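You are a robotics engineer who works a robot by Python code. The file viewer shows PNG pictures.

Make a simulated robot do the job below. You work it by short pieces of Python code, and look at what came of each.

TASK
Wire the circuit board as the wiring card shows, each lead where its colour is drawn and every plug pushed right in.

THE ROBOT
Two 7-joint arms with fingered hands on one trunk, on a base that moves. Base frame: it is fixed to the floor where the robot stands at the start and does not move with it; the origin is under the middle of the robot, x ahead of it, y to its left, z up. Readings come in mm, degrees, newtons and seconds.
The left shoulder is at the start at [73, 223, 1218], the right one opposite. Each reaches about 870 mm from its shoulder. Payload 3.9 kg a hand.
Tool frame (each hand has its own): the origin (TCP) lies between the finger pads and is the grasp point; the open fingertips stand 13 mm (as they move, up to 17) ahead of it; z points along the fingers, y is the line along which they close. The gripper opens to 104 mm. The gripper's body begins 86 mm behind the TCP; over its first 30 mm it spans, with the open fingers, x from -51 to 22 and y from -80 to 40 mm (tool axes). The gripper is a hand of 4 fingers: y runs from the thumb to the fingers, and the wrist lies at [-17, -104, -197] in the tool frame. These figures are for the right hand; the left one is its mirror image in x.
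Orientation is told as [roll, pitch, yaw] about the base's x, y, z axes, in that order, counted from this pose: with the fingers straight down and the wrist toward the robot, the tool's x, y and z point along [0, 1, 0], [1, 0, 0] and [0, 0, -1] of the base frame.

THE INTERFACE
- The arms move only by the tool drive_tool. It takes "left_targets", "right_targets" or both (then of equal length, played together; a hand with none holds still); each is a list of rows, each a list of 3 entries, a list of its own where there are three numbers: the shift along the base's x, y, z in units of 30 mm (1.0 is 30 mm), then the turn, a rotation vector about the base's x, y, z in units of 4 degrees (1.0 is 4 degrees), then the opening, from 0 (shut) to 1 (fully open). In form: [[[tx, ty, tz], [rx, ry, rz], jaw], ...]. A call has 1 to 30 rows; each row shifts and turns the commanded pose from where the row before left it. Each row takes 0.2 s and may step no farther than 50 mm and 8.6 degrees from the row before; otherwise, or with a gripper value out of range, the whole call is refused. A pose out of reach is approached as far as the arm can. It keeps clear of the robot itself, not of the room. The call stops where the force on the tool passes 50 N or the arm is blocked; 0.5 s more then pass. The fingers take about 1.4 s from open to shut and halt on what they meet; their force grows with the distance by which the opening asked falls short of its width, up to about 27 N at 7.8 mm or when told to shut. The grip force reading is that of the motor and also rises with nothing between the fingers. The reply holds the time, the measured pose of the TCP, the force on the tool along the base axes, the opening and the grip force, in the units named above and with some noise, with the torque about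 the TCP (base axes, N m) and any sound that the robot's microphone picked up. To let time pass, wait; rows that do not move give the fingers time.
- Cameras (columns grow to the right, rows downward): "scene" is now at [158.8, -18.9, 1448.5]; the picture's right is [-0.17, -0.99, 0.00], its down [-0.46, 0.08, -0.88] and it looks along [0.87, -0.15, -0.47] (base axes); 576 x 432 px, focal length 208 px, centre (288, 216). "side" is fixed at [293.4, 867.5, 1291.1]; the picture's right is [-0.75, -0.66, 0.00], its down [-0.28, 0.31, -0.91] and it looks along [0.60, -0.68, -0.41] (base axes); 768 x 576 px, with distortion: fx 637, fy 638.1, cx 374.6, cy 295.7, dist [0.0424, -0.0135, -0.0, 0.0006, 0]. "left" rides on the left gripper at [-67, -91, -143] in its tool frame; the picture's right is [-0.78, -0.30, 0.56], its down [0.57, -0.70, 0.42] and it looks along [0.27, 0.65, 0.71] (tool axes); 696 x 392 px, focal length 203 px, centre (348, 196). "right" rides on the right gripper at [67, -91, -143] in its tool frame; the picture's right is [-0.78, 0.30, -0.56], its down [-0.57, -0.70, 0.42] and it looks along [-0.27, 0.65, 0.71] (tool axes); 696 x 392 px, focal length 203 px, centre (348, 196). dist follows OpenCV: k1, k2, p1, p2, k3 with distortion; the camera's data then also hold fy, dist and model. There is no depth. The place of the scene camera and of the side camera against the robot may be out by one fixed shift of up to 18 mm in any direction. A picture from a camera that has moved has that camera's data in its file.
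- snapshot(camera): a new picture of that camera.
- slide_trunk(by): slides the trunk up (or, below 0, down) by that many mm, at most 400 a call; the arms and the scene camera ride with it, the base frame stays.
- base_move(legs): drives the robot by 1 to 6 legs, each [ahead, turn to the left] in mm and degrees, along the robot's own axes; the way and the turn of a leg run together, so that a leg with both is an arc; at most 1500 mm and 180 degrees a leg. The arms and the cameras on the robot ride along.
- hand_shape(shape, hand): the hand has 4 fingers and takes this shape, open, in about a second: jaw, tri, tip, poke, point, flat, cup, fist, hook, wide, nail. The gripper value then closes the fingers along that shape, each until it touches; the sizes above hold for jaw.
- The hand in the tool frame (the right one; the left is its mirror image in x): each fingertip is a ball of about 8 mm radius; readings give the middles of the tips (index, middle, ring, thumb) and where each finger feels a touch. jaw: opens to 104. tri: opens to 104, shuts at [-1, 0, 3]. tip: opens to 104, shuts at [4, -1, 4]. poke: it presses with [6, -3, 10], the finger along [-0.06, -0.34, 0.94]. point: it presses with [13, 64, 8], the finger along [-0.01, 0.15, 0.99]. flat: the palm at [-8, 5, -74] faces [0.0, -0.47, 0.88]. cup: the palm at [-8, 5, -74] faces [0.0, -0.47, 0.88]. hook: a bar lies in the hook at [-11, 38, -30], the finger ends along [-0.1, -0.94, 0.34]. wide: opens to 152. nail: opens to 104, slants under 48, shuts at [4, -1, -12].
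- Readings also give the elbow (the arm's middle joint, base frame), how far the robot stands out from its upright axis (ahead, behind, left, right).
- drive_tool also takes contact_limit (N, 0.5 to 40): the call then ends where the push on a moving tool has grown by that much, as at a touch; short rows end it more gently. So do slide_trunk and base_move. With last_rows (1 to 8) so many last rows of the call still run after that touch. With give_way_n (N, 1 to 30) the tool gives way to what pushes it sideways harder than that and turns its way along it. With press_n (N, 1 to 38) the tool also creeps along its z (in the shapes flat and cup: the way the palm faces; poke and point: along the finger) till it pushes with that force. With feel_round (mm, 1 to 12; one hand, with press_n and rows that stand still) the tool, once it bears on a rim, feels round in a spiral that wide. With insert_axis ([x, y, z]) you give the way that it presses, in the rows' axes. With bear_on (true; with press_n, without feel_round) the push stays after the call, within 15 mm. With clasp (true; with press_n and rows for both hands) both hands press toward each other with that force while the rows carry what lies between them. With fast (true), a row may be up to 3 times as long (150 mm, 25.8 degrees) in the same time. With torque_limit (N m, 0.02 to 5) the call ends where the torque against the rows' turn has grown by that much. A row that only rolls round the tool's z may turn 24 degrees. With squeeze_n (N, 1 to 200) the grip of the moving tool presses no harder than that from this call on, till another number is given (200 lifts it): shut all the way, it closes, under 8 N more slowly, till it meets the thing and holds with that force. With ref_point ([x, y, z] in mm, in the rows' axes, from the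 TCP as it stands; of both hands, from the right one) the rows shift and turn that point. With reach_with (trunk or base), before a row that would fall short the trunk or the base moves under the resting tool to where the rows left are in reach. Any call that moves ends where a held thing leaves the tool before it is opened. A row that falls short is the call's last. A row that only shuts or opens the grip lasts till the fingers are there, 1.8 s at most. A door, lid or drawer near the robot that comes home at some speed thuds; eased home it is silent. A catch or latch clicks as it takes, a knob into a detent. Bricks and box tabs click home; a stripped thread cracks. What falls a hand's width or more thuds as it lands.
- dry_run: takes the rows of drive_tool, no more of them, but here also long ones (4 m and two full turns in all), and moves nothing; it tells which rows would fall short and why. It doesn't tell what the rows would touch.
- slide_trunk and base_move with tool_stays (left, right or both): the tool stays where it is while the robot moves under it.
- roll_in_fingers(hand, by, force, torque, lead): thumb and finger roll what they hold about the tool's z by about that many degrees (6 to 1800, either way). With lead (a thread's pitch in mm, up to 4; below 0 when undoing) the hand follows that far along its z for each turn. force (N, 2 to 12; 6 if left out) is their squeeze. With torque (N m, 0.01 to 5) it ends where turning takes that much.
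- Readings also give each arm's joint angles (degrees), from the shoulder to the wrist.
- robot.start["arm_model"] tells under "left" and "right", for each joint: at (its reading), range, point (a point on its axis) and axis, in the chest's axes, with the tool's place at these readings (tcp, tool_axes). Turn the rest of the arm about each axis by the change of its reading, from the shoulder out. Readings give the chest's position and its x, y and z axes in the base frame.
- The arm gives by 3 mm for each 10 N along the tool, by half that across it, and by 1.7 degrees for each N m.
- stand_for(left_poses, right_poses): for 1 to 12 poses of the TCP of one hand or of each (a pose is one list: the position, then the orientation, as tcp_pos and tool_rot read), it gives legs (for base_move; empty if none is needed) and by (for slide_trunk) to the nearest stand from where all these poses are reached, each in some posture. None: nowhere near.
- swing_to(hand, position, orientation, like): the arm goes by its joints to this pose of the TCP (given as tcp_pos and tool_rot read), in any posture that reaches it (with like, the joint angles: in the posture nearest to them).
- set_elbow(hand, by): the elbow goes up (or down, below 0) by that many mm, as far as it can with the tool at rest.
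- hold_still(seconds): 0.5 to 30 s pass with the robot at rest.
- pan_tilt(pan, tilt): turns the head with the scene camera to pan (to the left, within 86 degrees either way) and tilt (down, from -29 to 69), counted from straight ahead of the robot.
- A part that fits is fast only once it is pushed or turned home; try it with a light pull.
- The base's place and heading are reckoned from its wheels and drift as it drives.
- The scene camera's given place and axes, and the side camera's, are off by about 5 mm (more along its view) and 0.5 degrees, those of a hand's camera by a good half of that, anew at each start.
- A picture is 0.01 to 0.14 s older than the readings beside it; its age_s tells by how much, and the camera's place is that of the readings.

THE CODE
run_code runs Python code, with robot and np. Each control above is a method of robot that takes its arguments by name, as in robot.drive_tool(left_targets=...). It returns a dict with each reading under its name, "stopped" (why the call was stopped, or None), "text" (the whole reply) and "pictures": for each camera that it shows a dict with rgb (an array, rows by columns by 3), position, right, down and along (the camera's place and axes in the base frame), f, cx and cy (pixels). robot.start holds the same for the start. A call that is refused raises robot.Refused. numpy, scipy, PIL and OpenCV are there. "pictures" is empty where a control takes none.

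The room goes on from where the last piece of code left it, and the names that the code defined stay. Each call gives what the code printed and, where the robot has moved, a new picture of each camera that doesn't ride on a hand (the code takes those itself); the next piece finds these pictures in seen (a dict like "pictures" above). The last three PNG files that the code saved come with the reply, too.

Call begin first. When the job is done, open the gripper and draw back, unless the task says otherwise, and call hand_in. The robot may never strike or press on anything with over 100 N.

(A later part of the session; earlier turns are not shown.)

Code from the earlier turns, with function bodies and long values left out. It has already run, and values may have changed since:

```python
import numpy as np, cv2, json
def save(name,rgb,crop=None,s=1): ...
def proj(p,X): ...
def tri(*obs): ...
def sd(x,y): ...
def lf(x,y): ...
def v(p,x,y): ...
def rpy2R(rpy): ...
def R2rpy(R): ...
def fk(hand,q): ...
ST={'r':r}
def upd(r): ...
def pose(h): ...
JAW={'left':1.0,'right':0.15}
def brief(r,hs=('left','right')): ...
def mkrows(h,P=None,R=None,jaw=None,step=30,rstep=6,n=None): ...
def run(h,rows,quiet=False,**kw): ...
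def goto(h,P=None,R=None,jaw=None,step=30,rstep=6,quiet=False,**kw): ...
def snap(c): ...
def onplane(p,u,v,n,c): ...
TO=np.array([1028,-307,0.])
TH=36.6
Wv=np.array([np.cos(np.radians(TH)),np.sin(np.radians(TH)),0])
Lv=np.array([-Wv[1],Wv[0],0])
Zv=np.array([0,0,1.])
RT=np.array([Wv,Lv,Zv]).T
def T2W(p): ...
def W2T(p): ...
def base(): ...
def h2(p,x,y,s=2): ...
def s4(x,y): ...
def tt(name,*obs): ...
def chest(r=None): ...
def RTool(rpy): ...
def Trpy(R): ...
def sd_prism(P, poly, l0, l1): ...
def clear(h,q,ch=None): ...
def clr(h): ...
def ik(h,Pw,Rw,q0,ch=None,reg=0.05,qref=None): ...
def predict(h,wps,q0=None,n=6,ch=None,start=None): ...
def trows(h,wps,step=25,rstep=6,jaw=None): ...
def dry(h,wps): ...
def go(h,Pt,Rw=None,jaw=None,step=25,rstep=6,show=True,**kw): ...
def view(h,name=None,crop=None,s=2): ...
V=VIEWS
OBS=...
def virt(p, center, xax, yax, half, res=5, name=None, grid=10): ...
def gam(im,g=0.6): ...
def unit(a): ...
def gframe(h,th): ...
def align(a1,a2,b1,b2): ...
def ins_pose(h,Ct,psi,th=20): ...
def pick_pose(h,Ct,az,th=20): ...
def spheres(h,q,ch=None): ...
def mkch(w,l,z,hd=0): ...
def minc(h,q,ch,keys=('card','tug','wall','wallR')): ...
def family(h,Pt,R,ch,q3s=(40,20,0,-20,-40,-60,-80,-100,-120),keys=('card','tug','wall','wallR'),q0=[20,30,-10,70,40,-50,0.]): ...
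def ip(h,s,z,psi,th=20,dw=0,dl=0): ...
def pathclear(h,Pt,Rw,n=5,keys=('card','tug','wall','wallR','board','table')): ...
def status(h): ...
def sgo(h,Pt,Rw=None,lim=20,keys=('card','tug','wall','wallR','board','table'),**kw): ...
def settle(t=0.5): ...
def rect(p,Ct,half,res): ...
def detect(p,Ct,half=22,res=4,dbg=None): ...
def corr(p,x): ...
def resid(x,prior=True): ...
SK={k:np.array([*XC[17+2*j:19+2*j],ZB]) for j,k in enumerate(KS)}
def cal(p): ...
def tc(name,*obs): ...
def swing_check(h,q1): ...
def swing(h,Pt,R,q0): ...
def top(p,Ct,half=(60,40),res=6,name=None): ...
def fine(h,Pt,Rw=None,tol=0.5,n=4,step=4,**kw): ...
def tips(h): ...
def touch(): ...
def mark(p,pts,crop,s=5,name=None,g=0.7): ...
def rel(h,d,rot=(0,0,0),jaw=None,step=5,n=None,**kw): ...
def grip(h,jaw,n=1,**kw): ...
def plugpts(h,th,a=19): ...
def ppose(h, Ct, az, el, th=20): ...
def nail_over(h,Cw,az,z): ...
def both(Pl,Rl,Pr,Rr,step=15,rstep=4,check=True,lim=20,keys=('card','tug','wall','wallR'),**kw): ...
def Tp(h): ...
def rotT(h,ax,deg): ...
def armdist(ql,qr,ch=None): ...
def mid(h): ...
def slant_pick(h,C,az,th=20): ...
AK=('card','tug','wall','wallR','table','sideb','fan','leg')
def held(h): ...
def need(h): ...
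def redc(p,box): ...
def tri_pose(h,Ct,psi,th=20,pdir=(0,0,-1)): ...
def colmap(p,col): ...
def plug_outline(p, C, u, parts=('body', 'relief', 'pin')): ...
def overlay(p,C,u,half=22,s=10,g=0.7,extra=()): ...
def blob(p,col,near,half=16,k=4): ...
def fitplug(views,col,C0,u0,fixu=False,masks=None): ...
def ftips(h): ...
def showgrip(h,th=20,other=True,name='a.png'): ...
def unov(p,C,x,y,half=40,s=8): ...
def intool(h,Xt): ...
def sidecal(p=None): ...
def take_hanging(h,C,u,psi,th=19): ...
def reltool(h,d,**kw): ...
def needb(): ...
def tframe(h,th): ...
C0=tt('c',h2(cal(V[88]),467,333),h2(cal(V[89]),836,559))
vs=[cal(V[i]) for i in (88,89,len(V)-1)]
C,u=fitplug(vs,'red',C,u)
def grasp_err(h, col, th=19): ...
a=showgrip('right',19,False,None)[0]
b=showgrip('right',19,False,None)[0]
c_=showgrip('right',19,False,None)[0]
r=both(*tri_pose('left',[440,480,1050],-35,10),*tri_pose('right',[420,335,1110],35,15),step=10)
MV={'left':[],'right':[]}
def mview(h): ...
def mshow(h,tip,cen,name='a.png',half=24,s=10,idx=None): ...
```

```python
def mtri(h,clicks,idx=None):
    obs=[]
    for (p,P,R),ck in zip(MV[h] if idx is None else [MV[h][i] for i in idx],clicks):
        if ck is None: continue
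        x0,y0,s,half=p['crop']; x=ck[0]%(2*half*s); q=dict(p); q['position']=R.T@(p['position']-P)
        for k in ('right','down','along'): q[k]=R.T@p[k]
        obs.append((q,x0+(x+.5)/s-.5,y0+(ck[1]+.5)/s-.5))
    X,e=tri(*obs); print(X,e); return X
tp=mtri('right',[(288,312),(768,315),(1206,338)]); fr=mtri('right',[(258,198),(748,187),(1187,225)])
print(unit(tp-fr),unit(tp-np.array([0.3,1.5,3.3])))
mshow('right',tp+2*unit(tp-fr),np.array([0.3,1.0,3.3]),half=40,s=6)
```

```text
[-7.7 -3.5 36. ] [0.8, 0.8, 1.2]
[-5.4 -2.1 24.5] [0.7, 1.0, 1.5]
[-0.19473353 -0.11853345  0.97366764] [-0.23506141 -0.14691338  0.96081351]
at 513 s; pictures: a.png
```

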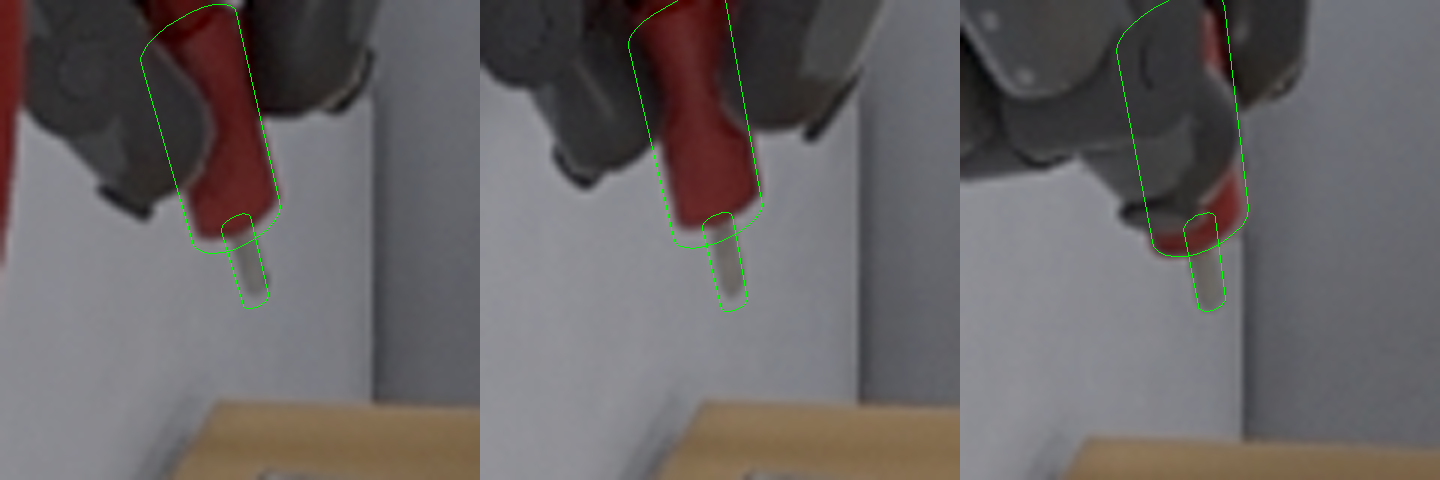

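```python
PL={'right':dict(tip=np.array([-8.1,-3.8,37.7]),u=unit([-0.22,-0.135,0.966]))}
def dets(p,keys=None):
    out={}
    for k in (keys or SK):
        d=detect(p,SK[k])
        if d and abs(d[2]-10)<0.5: out[k]=d
    return out
def register(ids):
    global TO,TH,Wv,Lv,RT
    A=[];B=[]
    for i in ids:
        d=dets(cal(V[i])); print(i,V[i]['hand'],len(d),np.mean([d[k][1]-SK[k] for k in d],axis=0).round(1) if d else '')
        for k in d: A.append(SK[k][:2]);B.append(T2W(d[k][1])[:2])
    A=np.array(A);B=np.array(B); a=A-A.mean(0);b=B-B.mean(0); th=np.arctan2((a[:,0]*b[:,1]-a[:,1]*b[:,0]).sum(),(a*b).sum())
    TH=np.degrees(th); Wv=np.array([np.cos(th),np.sin(th),0]); Lv=np.array([-Wv[1],Wv[0],0]); RT=np.array([Wv,Lv,Zv]).T
    TO=np.r_[B.mean(0)-RT[:2,:2]@A.mean(0),0]; print('frame',TO.round(1),round(TH,2))
register([88,89,90,95,96,97])
sgo('right',*tri_pose('right',[430,340,1080],35,15),step=10,rstep=4)
r=both(*tri_pose('left',[430,480,1110],-35,10),*tri_pose('right',[440,335,1050],35,15),step=10); needb()
mview('left')
for psi,dw in ((0,0),(-70,-10)):
    sgo('left',*tri_pose('left',[430+dw,480,1110],psi,10),step=10,rstep=4); needb(); mview('left')
mshow('left',[2.8,-5,36],[1.5,3,3.3],half=30,s=8); print(touch())
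```

```text
88 right 6 [1.  2.9 0. ]
89 left 7 [1.5 1.2 0. ]
90 right 4 [0.6 0.9 0. ]
95 left 8 [-0.4  2.3  0. ]
96 left 8 [-0.4  2.3  0. ]
97 left 8 [-0.4  2.4  0. ]
frame [1026.  -304.7    0. ] 36.48
right T [ 430.2  341.3 1083.1] [14.9  0.2 35. ] clear (114, 'wall', 'ring') q [ 45  65 -70 128  46 -42  51] F [ 0.1 -0.6  1.1] w 0.0 g 6.9
left T [ 428.5  479.4 1114.9] [-10.1   0.2 -35.2] clear (118, 'wall', 'ring') q [ 42  76 -63 134  51 -44  46] F [ 0.4  0.7 -0.7] w 1.2 g 12.9
right T [ 438.7  330.  1054.9] [14.9  0.2 35.1] clear (103, 'wall', 'ring') q [ 43  64 -72 123  44 -38  49] F [ 0.6  0.6 -0.2] w 0.0 g 7.2
view 98 right [ 349.2  299.5 1210.4]
left T [ 428.2  484.  1113.4] [-10.2  -0.5  -0.2] clear (130, 'wall', 'index') q [ 34  67 -62 138  22 -70  88] F [ 0.6 -0.1 -0.5] w 1.2 g 13.2
view 99 right [ 349.3  299.5 1210.4]
left T [ 422.1  483.6 1114.8] [ -9.6  -0.1 -70. ] clear (73, 'wall', 'housing') q [ 53  74 -64 124  96 -46 -13] F [0.6 0.1 0. ] w 1.2 g 12.9
view 100 right [ 349.3  299.5 1210.4]
['left_touch: [[-3.6, 5.8, 4.1], [6.6, 7.4, 4.3], -, [0.0, 0.8, 2.6]]', 'right_touch: [[3.5, 6.1, 3.8], [-5.7, 1.1, 3.8], -, [-1.1, -3.8, 3.2]]']
at 525 s; pictures: scene, side, a.png
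```

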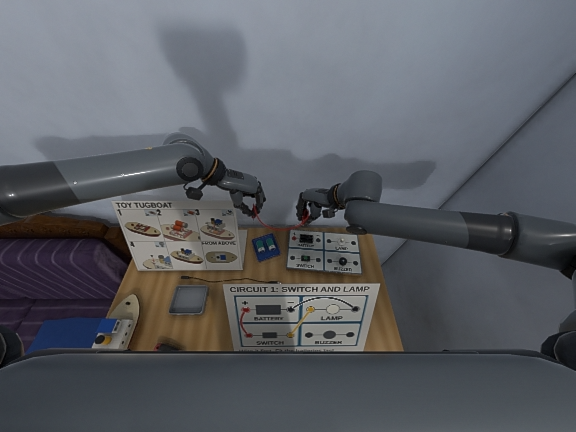

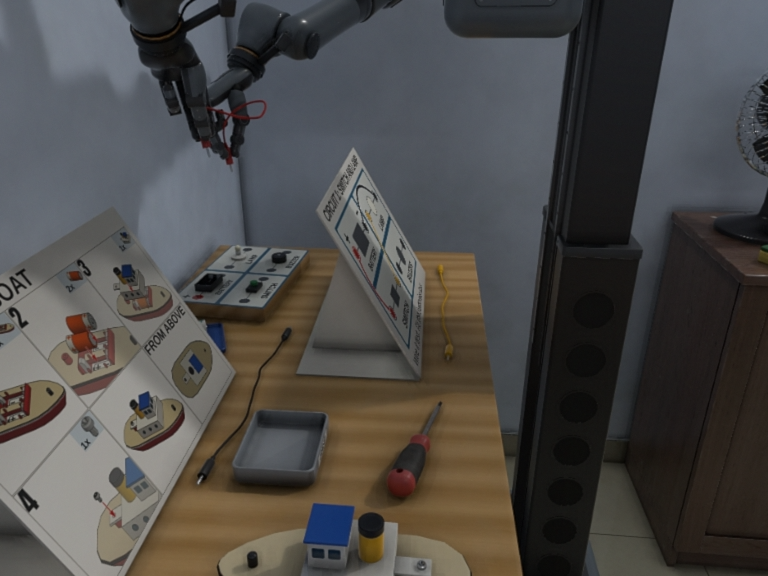

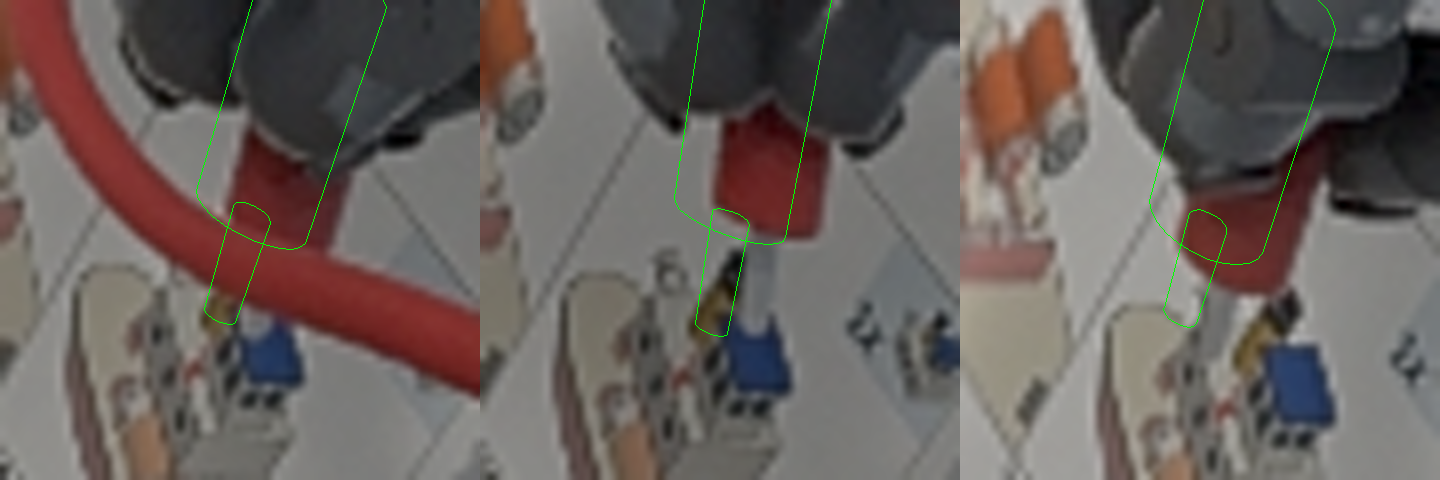

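```python
tp=mtri('left',[(258,322),(757,322),(1208,345)]); fr=mtri('left',[None,(765,218),(1232,258)]); print(unit(tp-fr),unit(tp-np.array([1.5,4.5,3.3])))
PL['left']=dict(tip=tp+np.array([0,0,1.7]),u=unit(tp-np.array([1.5,4.5,3.3])))
def plug_pose(h,Xt,psi):
    a=np.radians(psi); R=RT@align(PL[h]['u'],np.array([0,1.,0]),[0,0,-1],[np.cos(a),np.sin(a),0])
    return (RT.T@(T2W(Xt)-R@PL[h]['tip']-TO)).round(2),R
def tipT(h):
    P,R=pose(h); return (RT.T@(P+R@PL[h]['tip']-TO)).round(2)
qr=predict('right',[plug_pose('right',SK['swL']+[0,0,130],55),plug_pose('right',SK['swL']+[0,0,-14],55)])
for Ct,psi,th in [([450,500,880],-60,0),([450,510,860],-70,0),([460,490,860],-50,-10),([470,490,850],-40,-20)]:
    Pt,R=tri_pose('left',Ct,psi,th); ql=predict('left',[(Pt,R)]); cam=Pt+RT.T@R@np.array([-67,-91,-143.]); d=SK['swL']-cam
    print('   ',armdist(ql,qr),cam.round(),'el',round(np.degrees(np.arctan2(-d[2],np.hypot(d[0],d[1])))),'dist',round(np.linalg.norm(d)))
```

```text
[ 2.1  0.1 35.8] [0.8, 0.4, 0.8]
[ 2.3  2.5 23.9] [0.7, 0.7]
[-0.01647277 -0.19767319  0.98012956] [ 0.01829158 -0.13413824  0.9907938 ]
-> [425.38 358.77 958.32] err 0.0 q [ 46.  55. -86. 108.  51. -17.  23.] {}
-> [425.38 358.77 814.32] err 0.0 q [ 45.  37. -99.  78.  56.   1.  17.] {'card': (54, 'fore'), 'table': (62, 'thumb'), 'board': (31, 'thumb')}
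-> [449.77 501.6  883.7 ] err 0.0 q [ 34.  53. -75.  98.  54. -25.  -3.] {'card': (75, 'cam'), 'tug': (28, 'ring'), 'wall': (76, 'housing')}
    (76, 'index', 'index') [ 346.  547. 1027.] el 49 dist 312
-> [450.05 511.61 863.7 ] err 0.0 q [ 39.  51. -78.  92.  78. -25. -31.] {'tug': (10, 'housing'), 'wall': (74, 'housing')}
    (79, 'index', 'index') [ 356.  574. 1007.] el 44 dist 313
-> [459.   491.12 863.75] err 0.0 q [ 21.  43. -66.  94.  16. -31.  19.] {'card': (56, 'cam'), 'tug': (39, 'ring')}
    (61, 'index', 'index') [331. 502. 993.] el 50 dist 266
-> [468.4  490.43 853.68] err 0.1 q [ 17.  36. -65.  88. -10. -40.  38.] {'card': (23, 'fore'), 'tug': (43, 'ring')}
    (58, 'index', 'index') [327. 463. 965.] el 51 dist 226
at 525 s; pictures: none, as the robot has not moved
```

```python
c,C=chest()
for dz in (0,-50):
    ch=(c+[0,0,dz],C)
    for psi in (40,70,85,100):
        print('dz',dz,'psi',psi,end=' '); p0,R0_=pose('right')
        q=np.array(ST['r']['right_joint angles'])
        import io,contextlib
        with contextlib.redirect_stdout(io.StringIO()):
            q=predict('right',[plug_pose('right',SK['swL']+[0,0,130],psi),plug_pose('right',SK['swL']+[0,0,-14],psi)],ch=ch,start=(p0+[0,0,dz],R0_))
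        cl=clear('right',q,ch); print(q.round(),cl['card'],cl['wall'])
```

```text
dz 0 psi 40 [ 23.  35. -74.  79.  18. -10.  41.] (-2, 'fore') (126, 'ring')
dz 0 psi 70 [ 37.  32. -73.  70. 106. -30. -56.] (58, 'fore') (107, 'housing')
dz 0 psi 85 [ 40.  24. -67.  57. 109. -48. -73.] (74, 'fore') (78, 'housing')
dz 0 psi 100 [ 45.  13. -64.  38. 110. -63. -90.] (94, 'fore') (49, 'fore')
dz -50 psi 40 [ 25.  41. -74.  91.  18. -17.  44.] (-9, 'fore') (126, 'ring')
dz -50 psi 70 [ 41.  40. -77.  84. 100. -28. -43.] (55, 'fore') (93, 'housing')
dz -50 psi 85 [ 42.  34. -70.  73. 107. -45. -62.] (63, 'fore') (66, 'housing')
dz -50 psi 100 [ 45.  26. -67.  61. 109. -60. -77.] (76, 'fore') (38, 'housing')
at 525 s; pictures: none, as the robot has not moved
```

```python
import inspect
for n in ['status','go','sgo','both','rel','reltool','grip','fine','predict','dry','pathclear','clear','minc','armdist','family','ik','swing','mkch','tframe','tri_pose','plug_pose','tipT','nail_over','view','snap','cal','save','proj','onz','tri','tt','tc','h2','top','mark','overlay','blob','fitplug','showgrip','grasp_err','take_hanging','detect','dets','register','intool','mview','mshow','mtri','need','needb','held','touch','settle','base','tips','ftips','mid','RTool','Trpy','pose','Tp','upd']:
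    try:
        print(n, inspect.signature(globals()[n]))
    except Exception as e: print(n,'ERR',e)
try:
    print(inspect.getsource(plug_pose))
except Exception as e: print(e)
status()
```

```text
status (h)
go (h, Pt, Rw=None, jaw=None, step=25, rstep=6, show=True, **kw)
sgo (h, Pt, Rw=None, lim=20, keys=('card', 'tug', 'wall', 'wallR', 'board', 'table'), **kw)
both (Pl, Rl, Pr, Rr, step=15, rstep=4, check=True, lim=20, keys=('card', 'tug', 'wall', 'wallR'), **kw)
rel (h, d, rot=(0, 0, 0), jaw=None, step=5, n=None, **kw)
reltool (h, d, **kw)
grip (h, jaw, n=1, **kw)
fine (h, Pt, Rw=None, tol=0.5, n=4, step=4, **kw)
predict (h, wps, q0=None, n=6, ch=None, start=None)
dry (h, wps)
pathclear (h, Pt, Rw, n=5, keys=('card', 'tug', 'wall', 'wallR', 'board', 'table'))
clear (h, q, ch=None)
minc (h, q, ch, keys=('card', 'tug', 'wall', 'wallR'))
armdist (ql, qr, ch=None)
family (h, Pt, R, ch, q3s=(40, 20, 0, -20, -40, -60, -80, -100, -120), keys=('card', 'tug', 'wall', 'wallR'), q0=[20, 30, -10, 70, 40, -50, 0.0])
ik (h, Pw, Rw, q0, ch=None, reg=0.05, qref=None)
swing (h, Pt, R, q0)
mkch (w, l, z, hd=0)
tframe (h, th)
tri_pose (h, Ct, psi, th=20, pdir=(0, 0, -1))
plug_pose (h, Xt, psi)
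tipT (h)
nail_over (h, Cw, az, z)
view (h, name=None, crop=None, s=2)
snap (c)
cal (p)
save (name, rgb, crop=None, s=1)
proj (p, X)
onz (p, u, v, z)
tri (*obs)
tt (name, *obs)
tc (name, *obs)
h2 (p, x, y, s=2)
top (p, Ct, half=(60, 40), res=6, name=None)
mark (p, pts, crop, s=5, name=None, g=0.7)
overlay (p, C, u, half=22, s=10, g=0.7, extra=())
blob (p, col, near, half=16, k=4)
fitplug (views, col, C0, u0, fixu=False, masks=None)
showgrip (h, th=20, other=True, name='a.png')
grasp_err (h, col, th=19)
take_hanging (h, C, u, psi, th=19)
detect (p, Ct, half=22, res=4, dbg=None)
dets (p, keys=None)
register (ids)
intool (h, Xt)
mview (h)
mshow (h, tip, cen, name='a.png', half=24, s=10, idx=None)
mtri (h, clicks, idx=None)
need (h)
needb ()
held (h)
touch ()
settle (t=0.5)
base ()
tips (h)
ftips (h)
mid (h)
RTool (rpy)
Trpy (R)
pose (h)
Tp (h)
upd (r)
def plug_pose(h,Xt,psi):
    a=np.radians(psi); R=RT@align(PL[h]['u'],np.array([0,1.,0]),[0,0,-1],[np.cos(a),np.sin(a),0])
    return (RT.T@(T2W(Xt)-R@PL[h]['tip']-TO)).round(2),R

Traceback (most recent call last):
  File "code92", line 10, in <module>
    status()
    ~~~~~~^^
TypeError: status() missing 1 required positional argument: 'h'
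at 525 s; pictures: none, as the robot has not moved
```

```python
print(OBS, AK, PL, JAW, SK)
status('left');status('right')
```

```text
{'card': ([(98, 757.0), (249, 1026), (256, 1024), (288, 757.0)], 132, 556), 'cardbase': ([(98, 757.0), (98, 761), (295, 761), (295, 757.0)], 132, 556), 'tug': ([(378, 757.0), (530, 1026), (580, 757.0)], 560, 1000), 'table': ([(-10, 680), (-10, 760.0), (595, 760.0), (595, 680)], -6, 1100), 'board': ([(355, 757.0), (355, 791), (556, 791), (556, 757.0)], 78, 386), 'wall': ([(605, 0), (605, 3000), (900, 3000), (900, 0)], -1000, 3000), 'wallR': ([(-2000, 0), (-2000, 3000), (900, 3000), (900, 0)], -1000, -240), 'sideb': ([(-2000, 0), (-2000, 840), (-495, 840), (-495, 0)], -300, 205), 'fan': ([(-810, 840), (-810, 1260), (-480, 1260), (-480, 840)], -240, 60), 'leg': ([(30, 0), (30, 700), (100, 700), (100, 0)], 0, 75)} ('card', 'tug', 'wall', 'wallR', 'table', 'sideb', 'fan', 'leg') {'right': {'tip': array([-8.1, -3.8, 37.7]), 'u': array([-0.22002409, -0.13501478,  0.96610579])}, 'left': {'tip': array([ 2.1,  0.1, 37.5]), 'u': array([ 0.01829158, -0.13413824,  0.9907938 ])}} {'left': 0.0, 'right': 0.0} {'batP': array([515.45447268, 352.1113547 , 789.6       ]), 'batM': array([506.2322324 , 248.65769877, 789.6       ]), 'lampL': array([502.10759715, 202.87989257, 789.6       ]), 'lampR': array([493.30518501,  99.37058529, 789.6       ]), 'swL': array([425.82119044, 360.21764165, 789.6       ]), 'swR': array([416.69750768, 256.65189052, 789.6       ]), 'bzL': array([412.51991813, 210.88713961, 789.6       ]), 'bzR': array([403.19742476, 107.08230117, 789.6       ])}
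left T [ 422.1  483.6 1114.9] [ -9.6   0.  -69.8] clear (73, 'wall', 'housing') q [ 53  74 -64 124  96 -46 -13] F [ 0.1 -0.2 -0.1] w 1.2 g 13.4
right T [ 438.8  329.8 1054.9] [14.9  0.2 35.1] clear (104, 'wall', 'ring') q [ 43  64 -72 123  44 -38  49] F [-0.  -0.1  0. ] w 0.0 g 7.3
at 525 s; pictures: none, as the robot has not moved
```

```python
pl=view('left');pr=view('right')
save('a.png',np.vstack([gam(pl['rgb'],0.75),gam(pr['rgb'],0.75)]),s=1.5)
save('b.png',snap('side')['rgb'],s=1.3)
print(ST['r']['text'])
```

```text
view 101 left [ 351.2  552.8 1266.9]
view 102 right [ 349.3  299.5 1210.4]
time_s: 525.3
left_tcp_pos: [1077.8, 335.1, 1114.9]
left_tool_rot: [-9.6, 0.0, -33.3]
left_ft_force: [-0.3, 0.7, -0.5]
left_mean force: [0.24, -0.08, -0.1]
left_moment: [0.0, 0.01, -0.01]
left_width: 1.2
left_finger_force: 13.4
left_shape: tri
left_fingertips: [[-7.4, 5.3, 2.8], [10.7, 9.8, 5.0], [29.2, -4.4, -64.1], [-1.5, -4.9, 2.1]]
left_touch: [[-3.6, 5.8, 4.1], [6.6, 7.4, 4.3], -, [0.0, 0.8, 2.6]]
left_joint angles: [52.8, 73.5, -64.3, 124.1, 95.6, -45.5, -13.0]
left_elbow: [680.5, 495.2, 1385.8]
right_tcp_pos: [1182.7, 221.4, 1054.9]
right_tool_rot: [14.9, 0.2, 71.6]
right_ft_force: [-0.4, -0.4, 0.5]
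right_mean force: [0.02, -0.11, 0.04]
right_moment: [0.01, 0.02, 0.0]
right_width: 0.0
right_finger_force: 7.3
right_shape: tri
right_fingertips: [[8.4, 9.8, 4.6], [-10.7, 0.2, 1.4], [-29.5, -5.2, -63.3], [0.3, -11.2, 3.2]]
right_touch: [[3.5, 6.1, 3.8], [-5.7, 1.1, 3.8], -, [-1.1, -3.8, 3.2]]
right_joint angles: [43.2, 63.9, -71.8, 123.0, 44.3, -38.4, 49.2]
right_elbow: [1223.5, -240.6, 1321.4]
trunk travel left (down, up): [-859.0, 81.0]
robot x, y, heading: [762.9, -21.5, 36.1]
stands out: [550.0, 242.0, 533.0, 514.0]
chest position: [764.8, -20.6, 1407.0]
chest axes: [[0.8045, 0.594, -0.0002], [-0.594, 0.8045, 0.0], [0.0002, 0.0001, 1.0]]
head pan, tilt: [0.0, 55.1]
at 525 s; pictures: a.png, b.png
```

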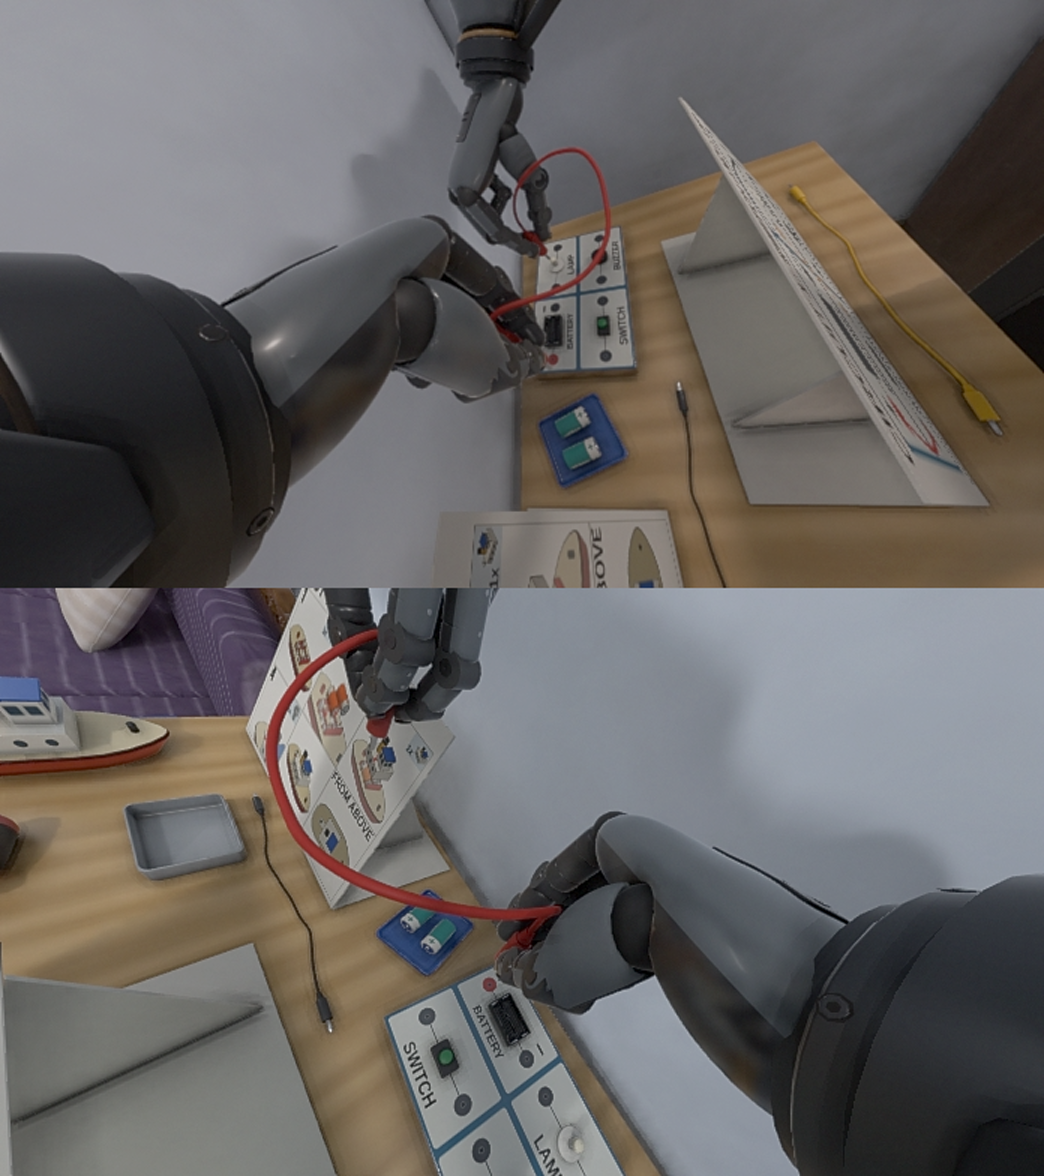

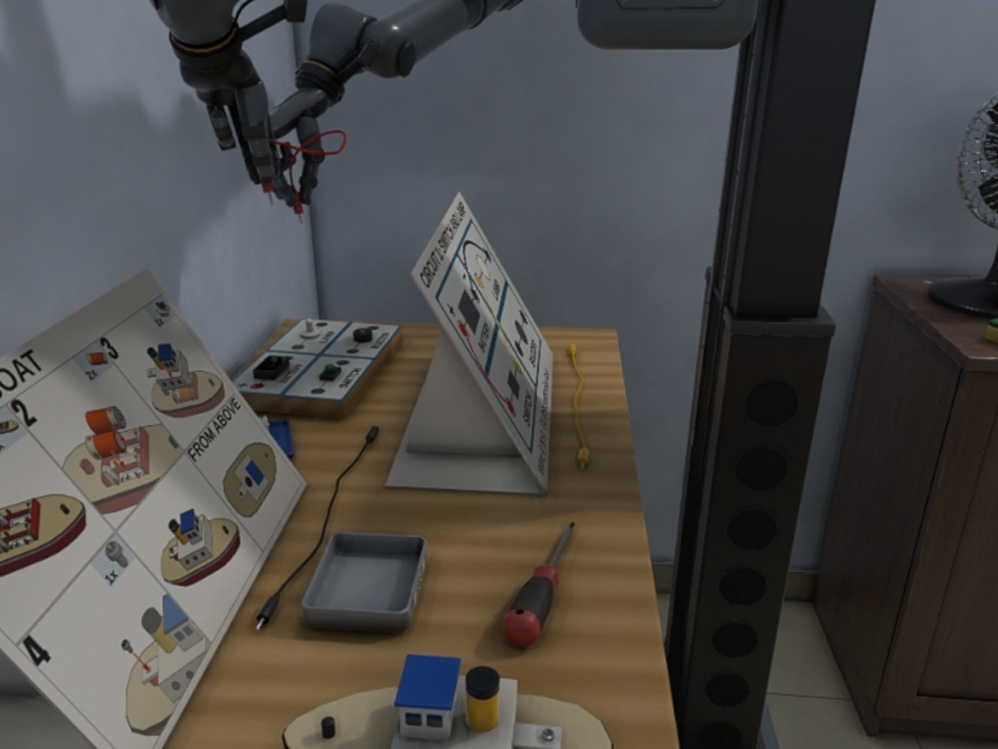

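```python
psiR=75
wr=[plug_pose('right',SK['swL']+[0,-20,dz],psiR) for dz in (200,120)]+[plug_pose('right',SK['swL']+[0,0,dz],psiR) for dz in (60,10,-14)]
qr=predict('right',wr)
wl=[tri_pose('left',[440,500,1050],-55,-5),tri_pose('left',[450,495,960],-50,-10),tri_pose('left',[460,490,880],-50,-10)]
ql=predict('left',wl)
print(armdist(ql,qr))
print(Trpy(wr[0][1]),Trpy(wl[-1][1]))
dry('right',wr); dry('left',wl)
```

```text
-> [ 425.91  338.7  1028.32] err 0.1 q [ 50.  59. -71. 110. 101. -38. -30.] {'wall': (65, 'housing')}
-> [425.91 338.7  948.32] err 0.0 q [ 45.  51. -73.  98. 101. -35. -39.] {'wall': (66, 'housing')}
-> [425.91 358.7  888.32] err 0.0 q [ 42.  41. -74.  86. 102. -34. -46.] {'wall': (74, 'housing')}
-> [425.91 358.7  838.32] err 0.0 q [ 39.  34. -72.  74. 105. -35. -56.] {'card': (76, 'fore'), 'board': (55, 'thumb')}
-> [425.91 358.7  814.32] err 0.0 q [ 37.  29. -70.  66. 107. -37. -62.] {'card': (62, 'fore'), 'table': (62, 'thumb'), 'board': (31, 'thumb')}
-> [ 439.37  501.39 1053.74] err 0.0 q [ 38.  71. -67. 128.  44. -40.  20.] {}
-> [449.   496.12 963.75] err 0.0 q [ 28.  58. -69. 114.  21. -39.  27.] {'tug': (54, 'ring')}
-> [459.   491.12 883.75] err 0.0 q [ 25.  48. -71.  98.  15. -32.  26.] {'card': (58, 'cam'), 'tug': (38, 'ring')}
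(63, 'index', 'index')
[12.8 -7.8 75. ] [ 10.   0. -50.]
every row is in reach
every row is in reach
at 525 s; pictures: scene, side
```

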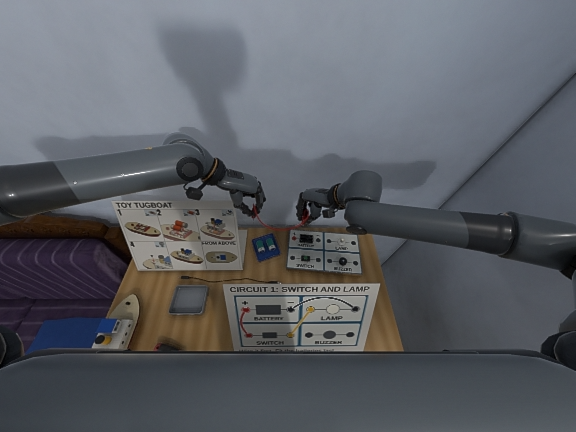

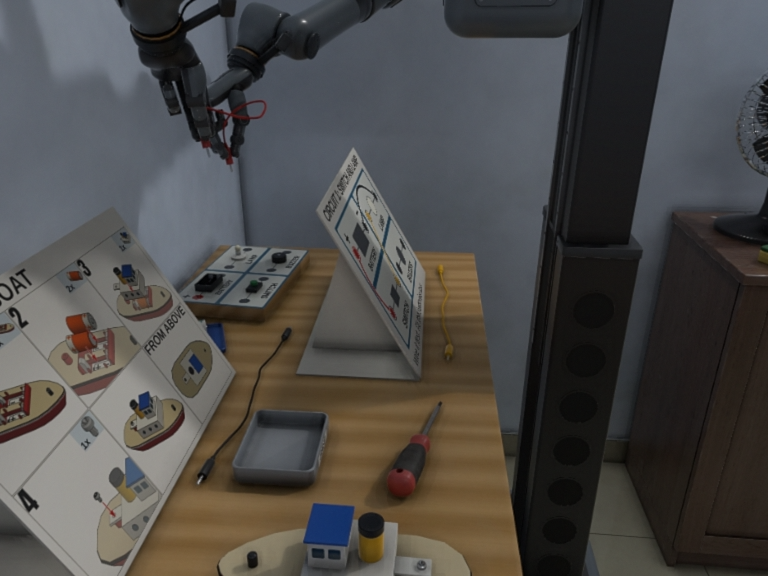

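```python
both(*wl[0],*wr[0],step=8,rstep=3); needb()
both(*wl[1],*wr[1],step=10,rstep=3); needb()
print(armdist(ST['r']['left_joint angles'],ST['r']['right_joint angles']))
pl=view('left');pr=view('right')
save('a.png',np.vstack([gam(pl['rgb'],0.75),gam(pr['rgb'],0.75)]),s=1.5)
```

```text
left T [ 438.7  500.7 1053.5] [  4.7   0.1 -54.9] clear (92, 'tug', 'ring') q [ 41  72 -71 128  44 -39  21] F [0.6 0.6 0.1] w 1.2 g 12.8
right T [ 428.3  339.3 1027.2] [12.8 -8.  74.4] clear (66, 'wall', 'housing') q [ 55  60 -77 110 105 -34 -30] F [ 0.7 -0.3  0.5] w 0.0 g 6.5
left T [450.5 494.7 963.7] [ 10.3   0.  -50.4] clear (54, 'tug', 'ring') q [ 30  59 -71 114  20 -39  29] F [ 0.3 -0.6 -0.1] w 1.2 g 12.9
right T [424.7 338.7 949.3] [12.9 -8.  75.4] clear (76, 'wall', 'housing') q [ 49  52 -78  98 106 -32 -41] F [-0.   0.1  0.2] w 0.0 g 6.9
(73, 'index', 'index')
view 103 left [ 321.6  506.2 1091.8]
view 104 right [ 365.   239.8 1089.1]
at 531 s; pictures: scene, side, a.png
```

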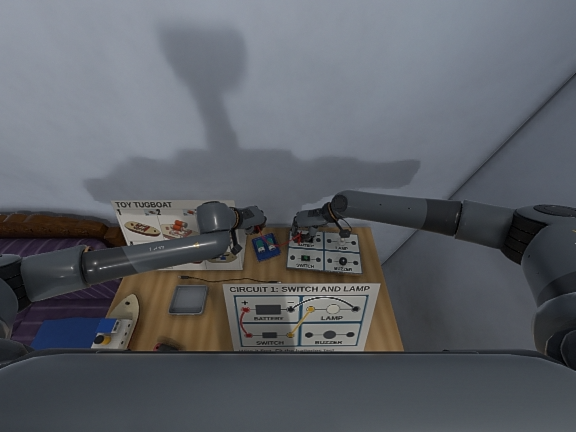

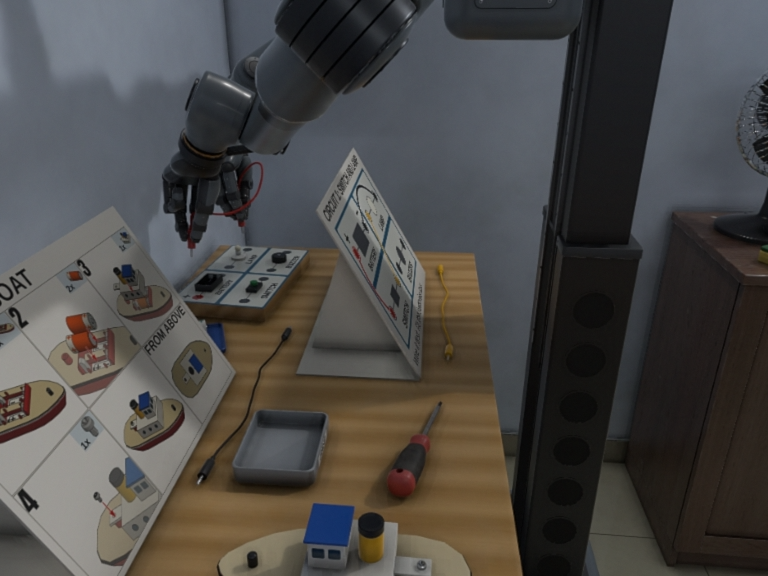

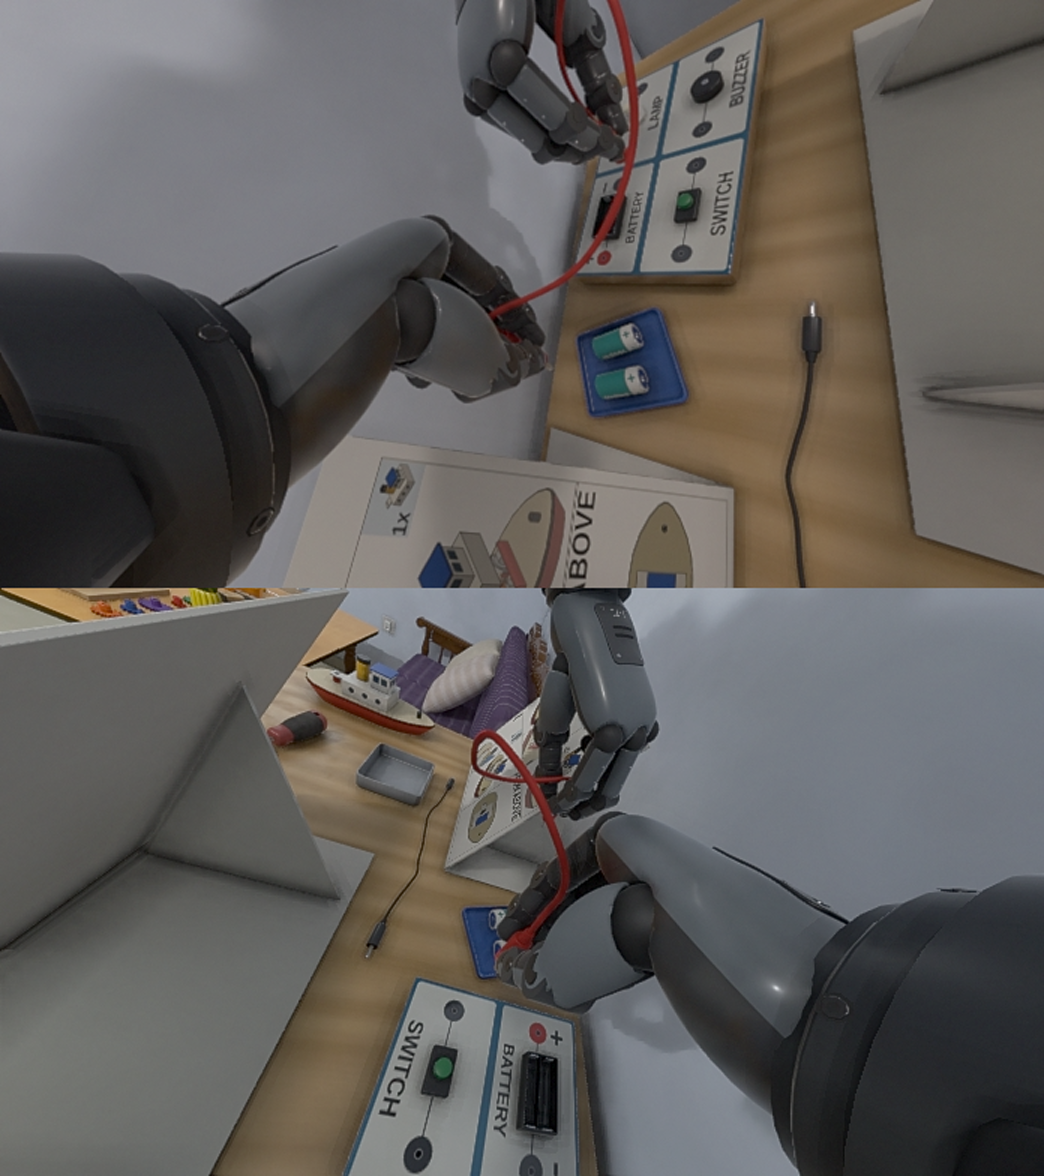

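```python
both(*tri_pose('left',[455,490,900],-50,-10),*plug_pose('right',SK['swL']+[0,0,60],psiR),step=8,rstep=3); needb()
both(*tri_pose('left',[460,490,870],-50,-10),*plug_pose('right',SK['swL']+[0,0,25],psiR),step=6,rstep=3); needb()
print(armdist(ST['r']['left_joint angles'],ST['r']['right_joint angles']))
settle()
pl=view('left');pr=view('right')
save('a.png',np.vstack([gam(pl['rgb'],0.75),gam(pr['rgb'],0.75)]),s=1.5)
for p in (pl,pr):
    d=dets(cal(p)); print({k:(d[k][1]-SK[k]).round(1)[:2] for k in d})
print(tipT('right'))
```

```text
left T [452.9 492.9 902.7] [ 10.3   0.1 -50. ] clear (38, 'tug', 'ring') q [ 27  51 -72 103  14 -33  30] F [-0.1  0.2 -0.3] w 1.2 g 12.7
right T [425.9 359.5 885.2] [12.8 -7.5 74.8] clear (81, 'wall', 'housing') q [ 45  41 -78  86 105 -31 -46] F [-0.8  0.3 -1.5] w 0.0 g 7.1
left T [456.9 491.7 873.7] [  9.6  -0.1 -49.8] clear (38, 'tug', 'ring') q [ 26  47 -73  96  14 -30  29] F [-0.2  0.7  0.2] w 1.2 g 13.3
right T [427.3 358.3 853.5] [12.8 -7.5 74.9] clear (87, 'wall', 'housing') q [ 43  37 -76  78 108 -33 -53] F [ 0.1 -0.5 -0.5] w 0.0 g 7.1
(54, 'index', 'index')
view 105 left [ 329.6  500.9 1002.9]
view 106 right [366.3 259.4 995.8]
{'batP': array([-1.2, -0.8]), 'lampR': array([-0.9, -1.8]), 'swL': array([-1.5, -0.9]), 'swR': array([-1.3, -1.1]), 'bzL': array([-1.1, -1.1])}
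{'swL': array([ 0.2, -1.9])}
[427.54 359.53 815.08]
at 536 s; pictures: scene, side, a.png
```

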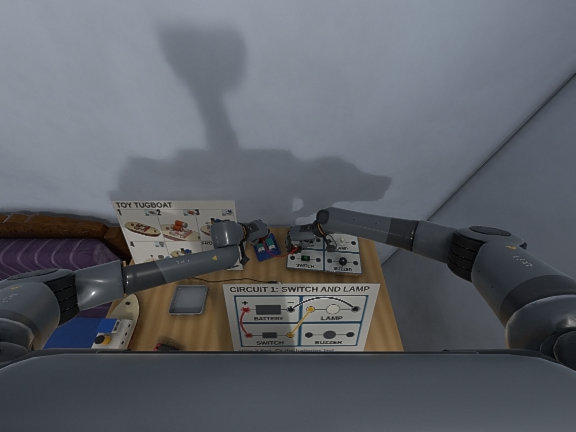

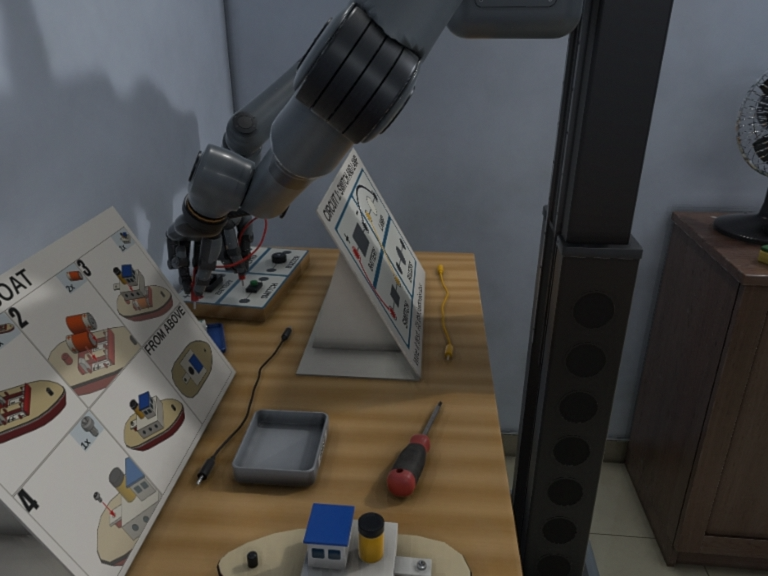

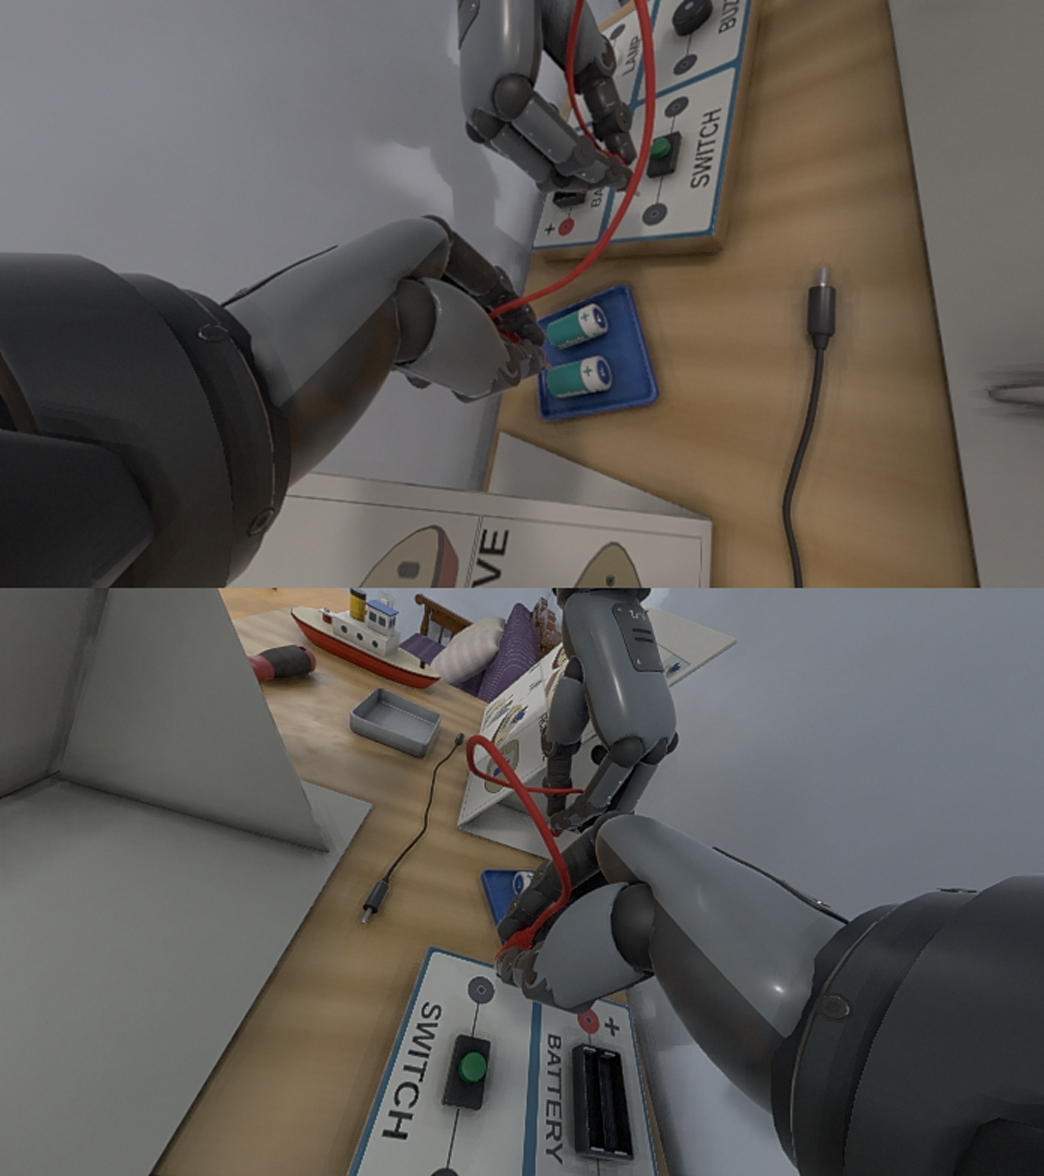

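```python
def pinview(h,key,name='a.png',side=True,half=20,s=10):
    o='left' if h=='right' else 'right'; settle(); ims=[]
    P,R=pose(h); u=RT.T@R@PL[h]['u']; T=tipT(h)
    for p in [cal(view(o)),cal(view(h))]+([corr_side(snap('side'))] if side else []):
        c=proj(p,T2W(SK[key]+[0,0,8])); x0=int(round(c[0]))-half; y0=int(round(c[1]))-half
        pad=np.pad(p['rgb'],((80,80),(80,80),(0,0))); im=cv2.resize(gam(pad[y0+80:y0+80+2*half,x0+80:x0+80+2*half],0.7),None,fx=s,fy=s,interpolation=cv2.INTER_CUBIC); raw=im.copy()
        for hl in plug_outline(p,T-27.5*u,u,('body','pin')): cv2.polylines(im,[np.round((hl-[x0,y0]+.5)*s).astype(np.int32)],True,(0,255,0),1)
        a=np.linspace(0,2*np.pi,24)
        for rr in (10,2): cv2.polylines(im,[np.round((np.array([proj(p,T2W(SK[key]+rr*np.array([np.cos(t),np.sin(t),0]))) for t in a])-[x0,y0]+.5)*s).astype(np.int32)],True,(0,255,255),1)
        ims.append(np.vstack([raw,im]))
    save(name,np.hstack(ims))
    for i in (-2,-1):
        d=dets(cal(V[i])); print(V[i]['hand'],{k:tuple((d[k][1]-SK[k]).round(1)[:2]) for k in d})
    print('tip-sock',(T-SK[key]).round(1))
corr_side=lambda p:p
Pt,R=plug_pose('right',SK['swL']+[0.2,-1.9,6],psiR)
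go('right',Pt,R,step=4,show=False); fine('right',Pt,R,tol=0.5,n=3); status('right')
pinview('right','swL')
```

```text
right T [425.7 357.  832.5] [13.  -8.1 74.9] clear (77, 'card', 'fore') q [ 40  34 -74  72 109 -34 -59] F [-0.2  0.7 -1. ] w 0.0 g 7.0
view 107 left [ 329.6  500.9 1002.9]
view 108 right [364.9 259.2 972.9]
left {'batP': (np.float64(-1.3), np.float64(-0.8)), 'swL': (np.float64(-1.4), np.float64(-0.9)), 'swR': (np.float64(-1.4), np.float64(-1.0)), 'bzL': (np.float64(-1.2), np.float64(-1.1))}
right {'batP': (np.float64(-0.5), np.float64(-0.3))}
tip-sock [-0.4 -1.6  4.1]
at 539 s; pictures: scene, side, a.png
```

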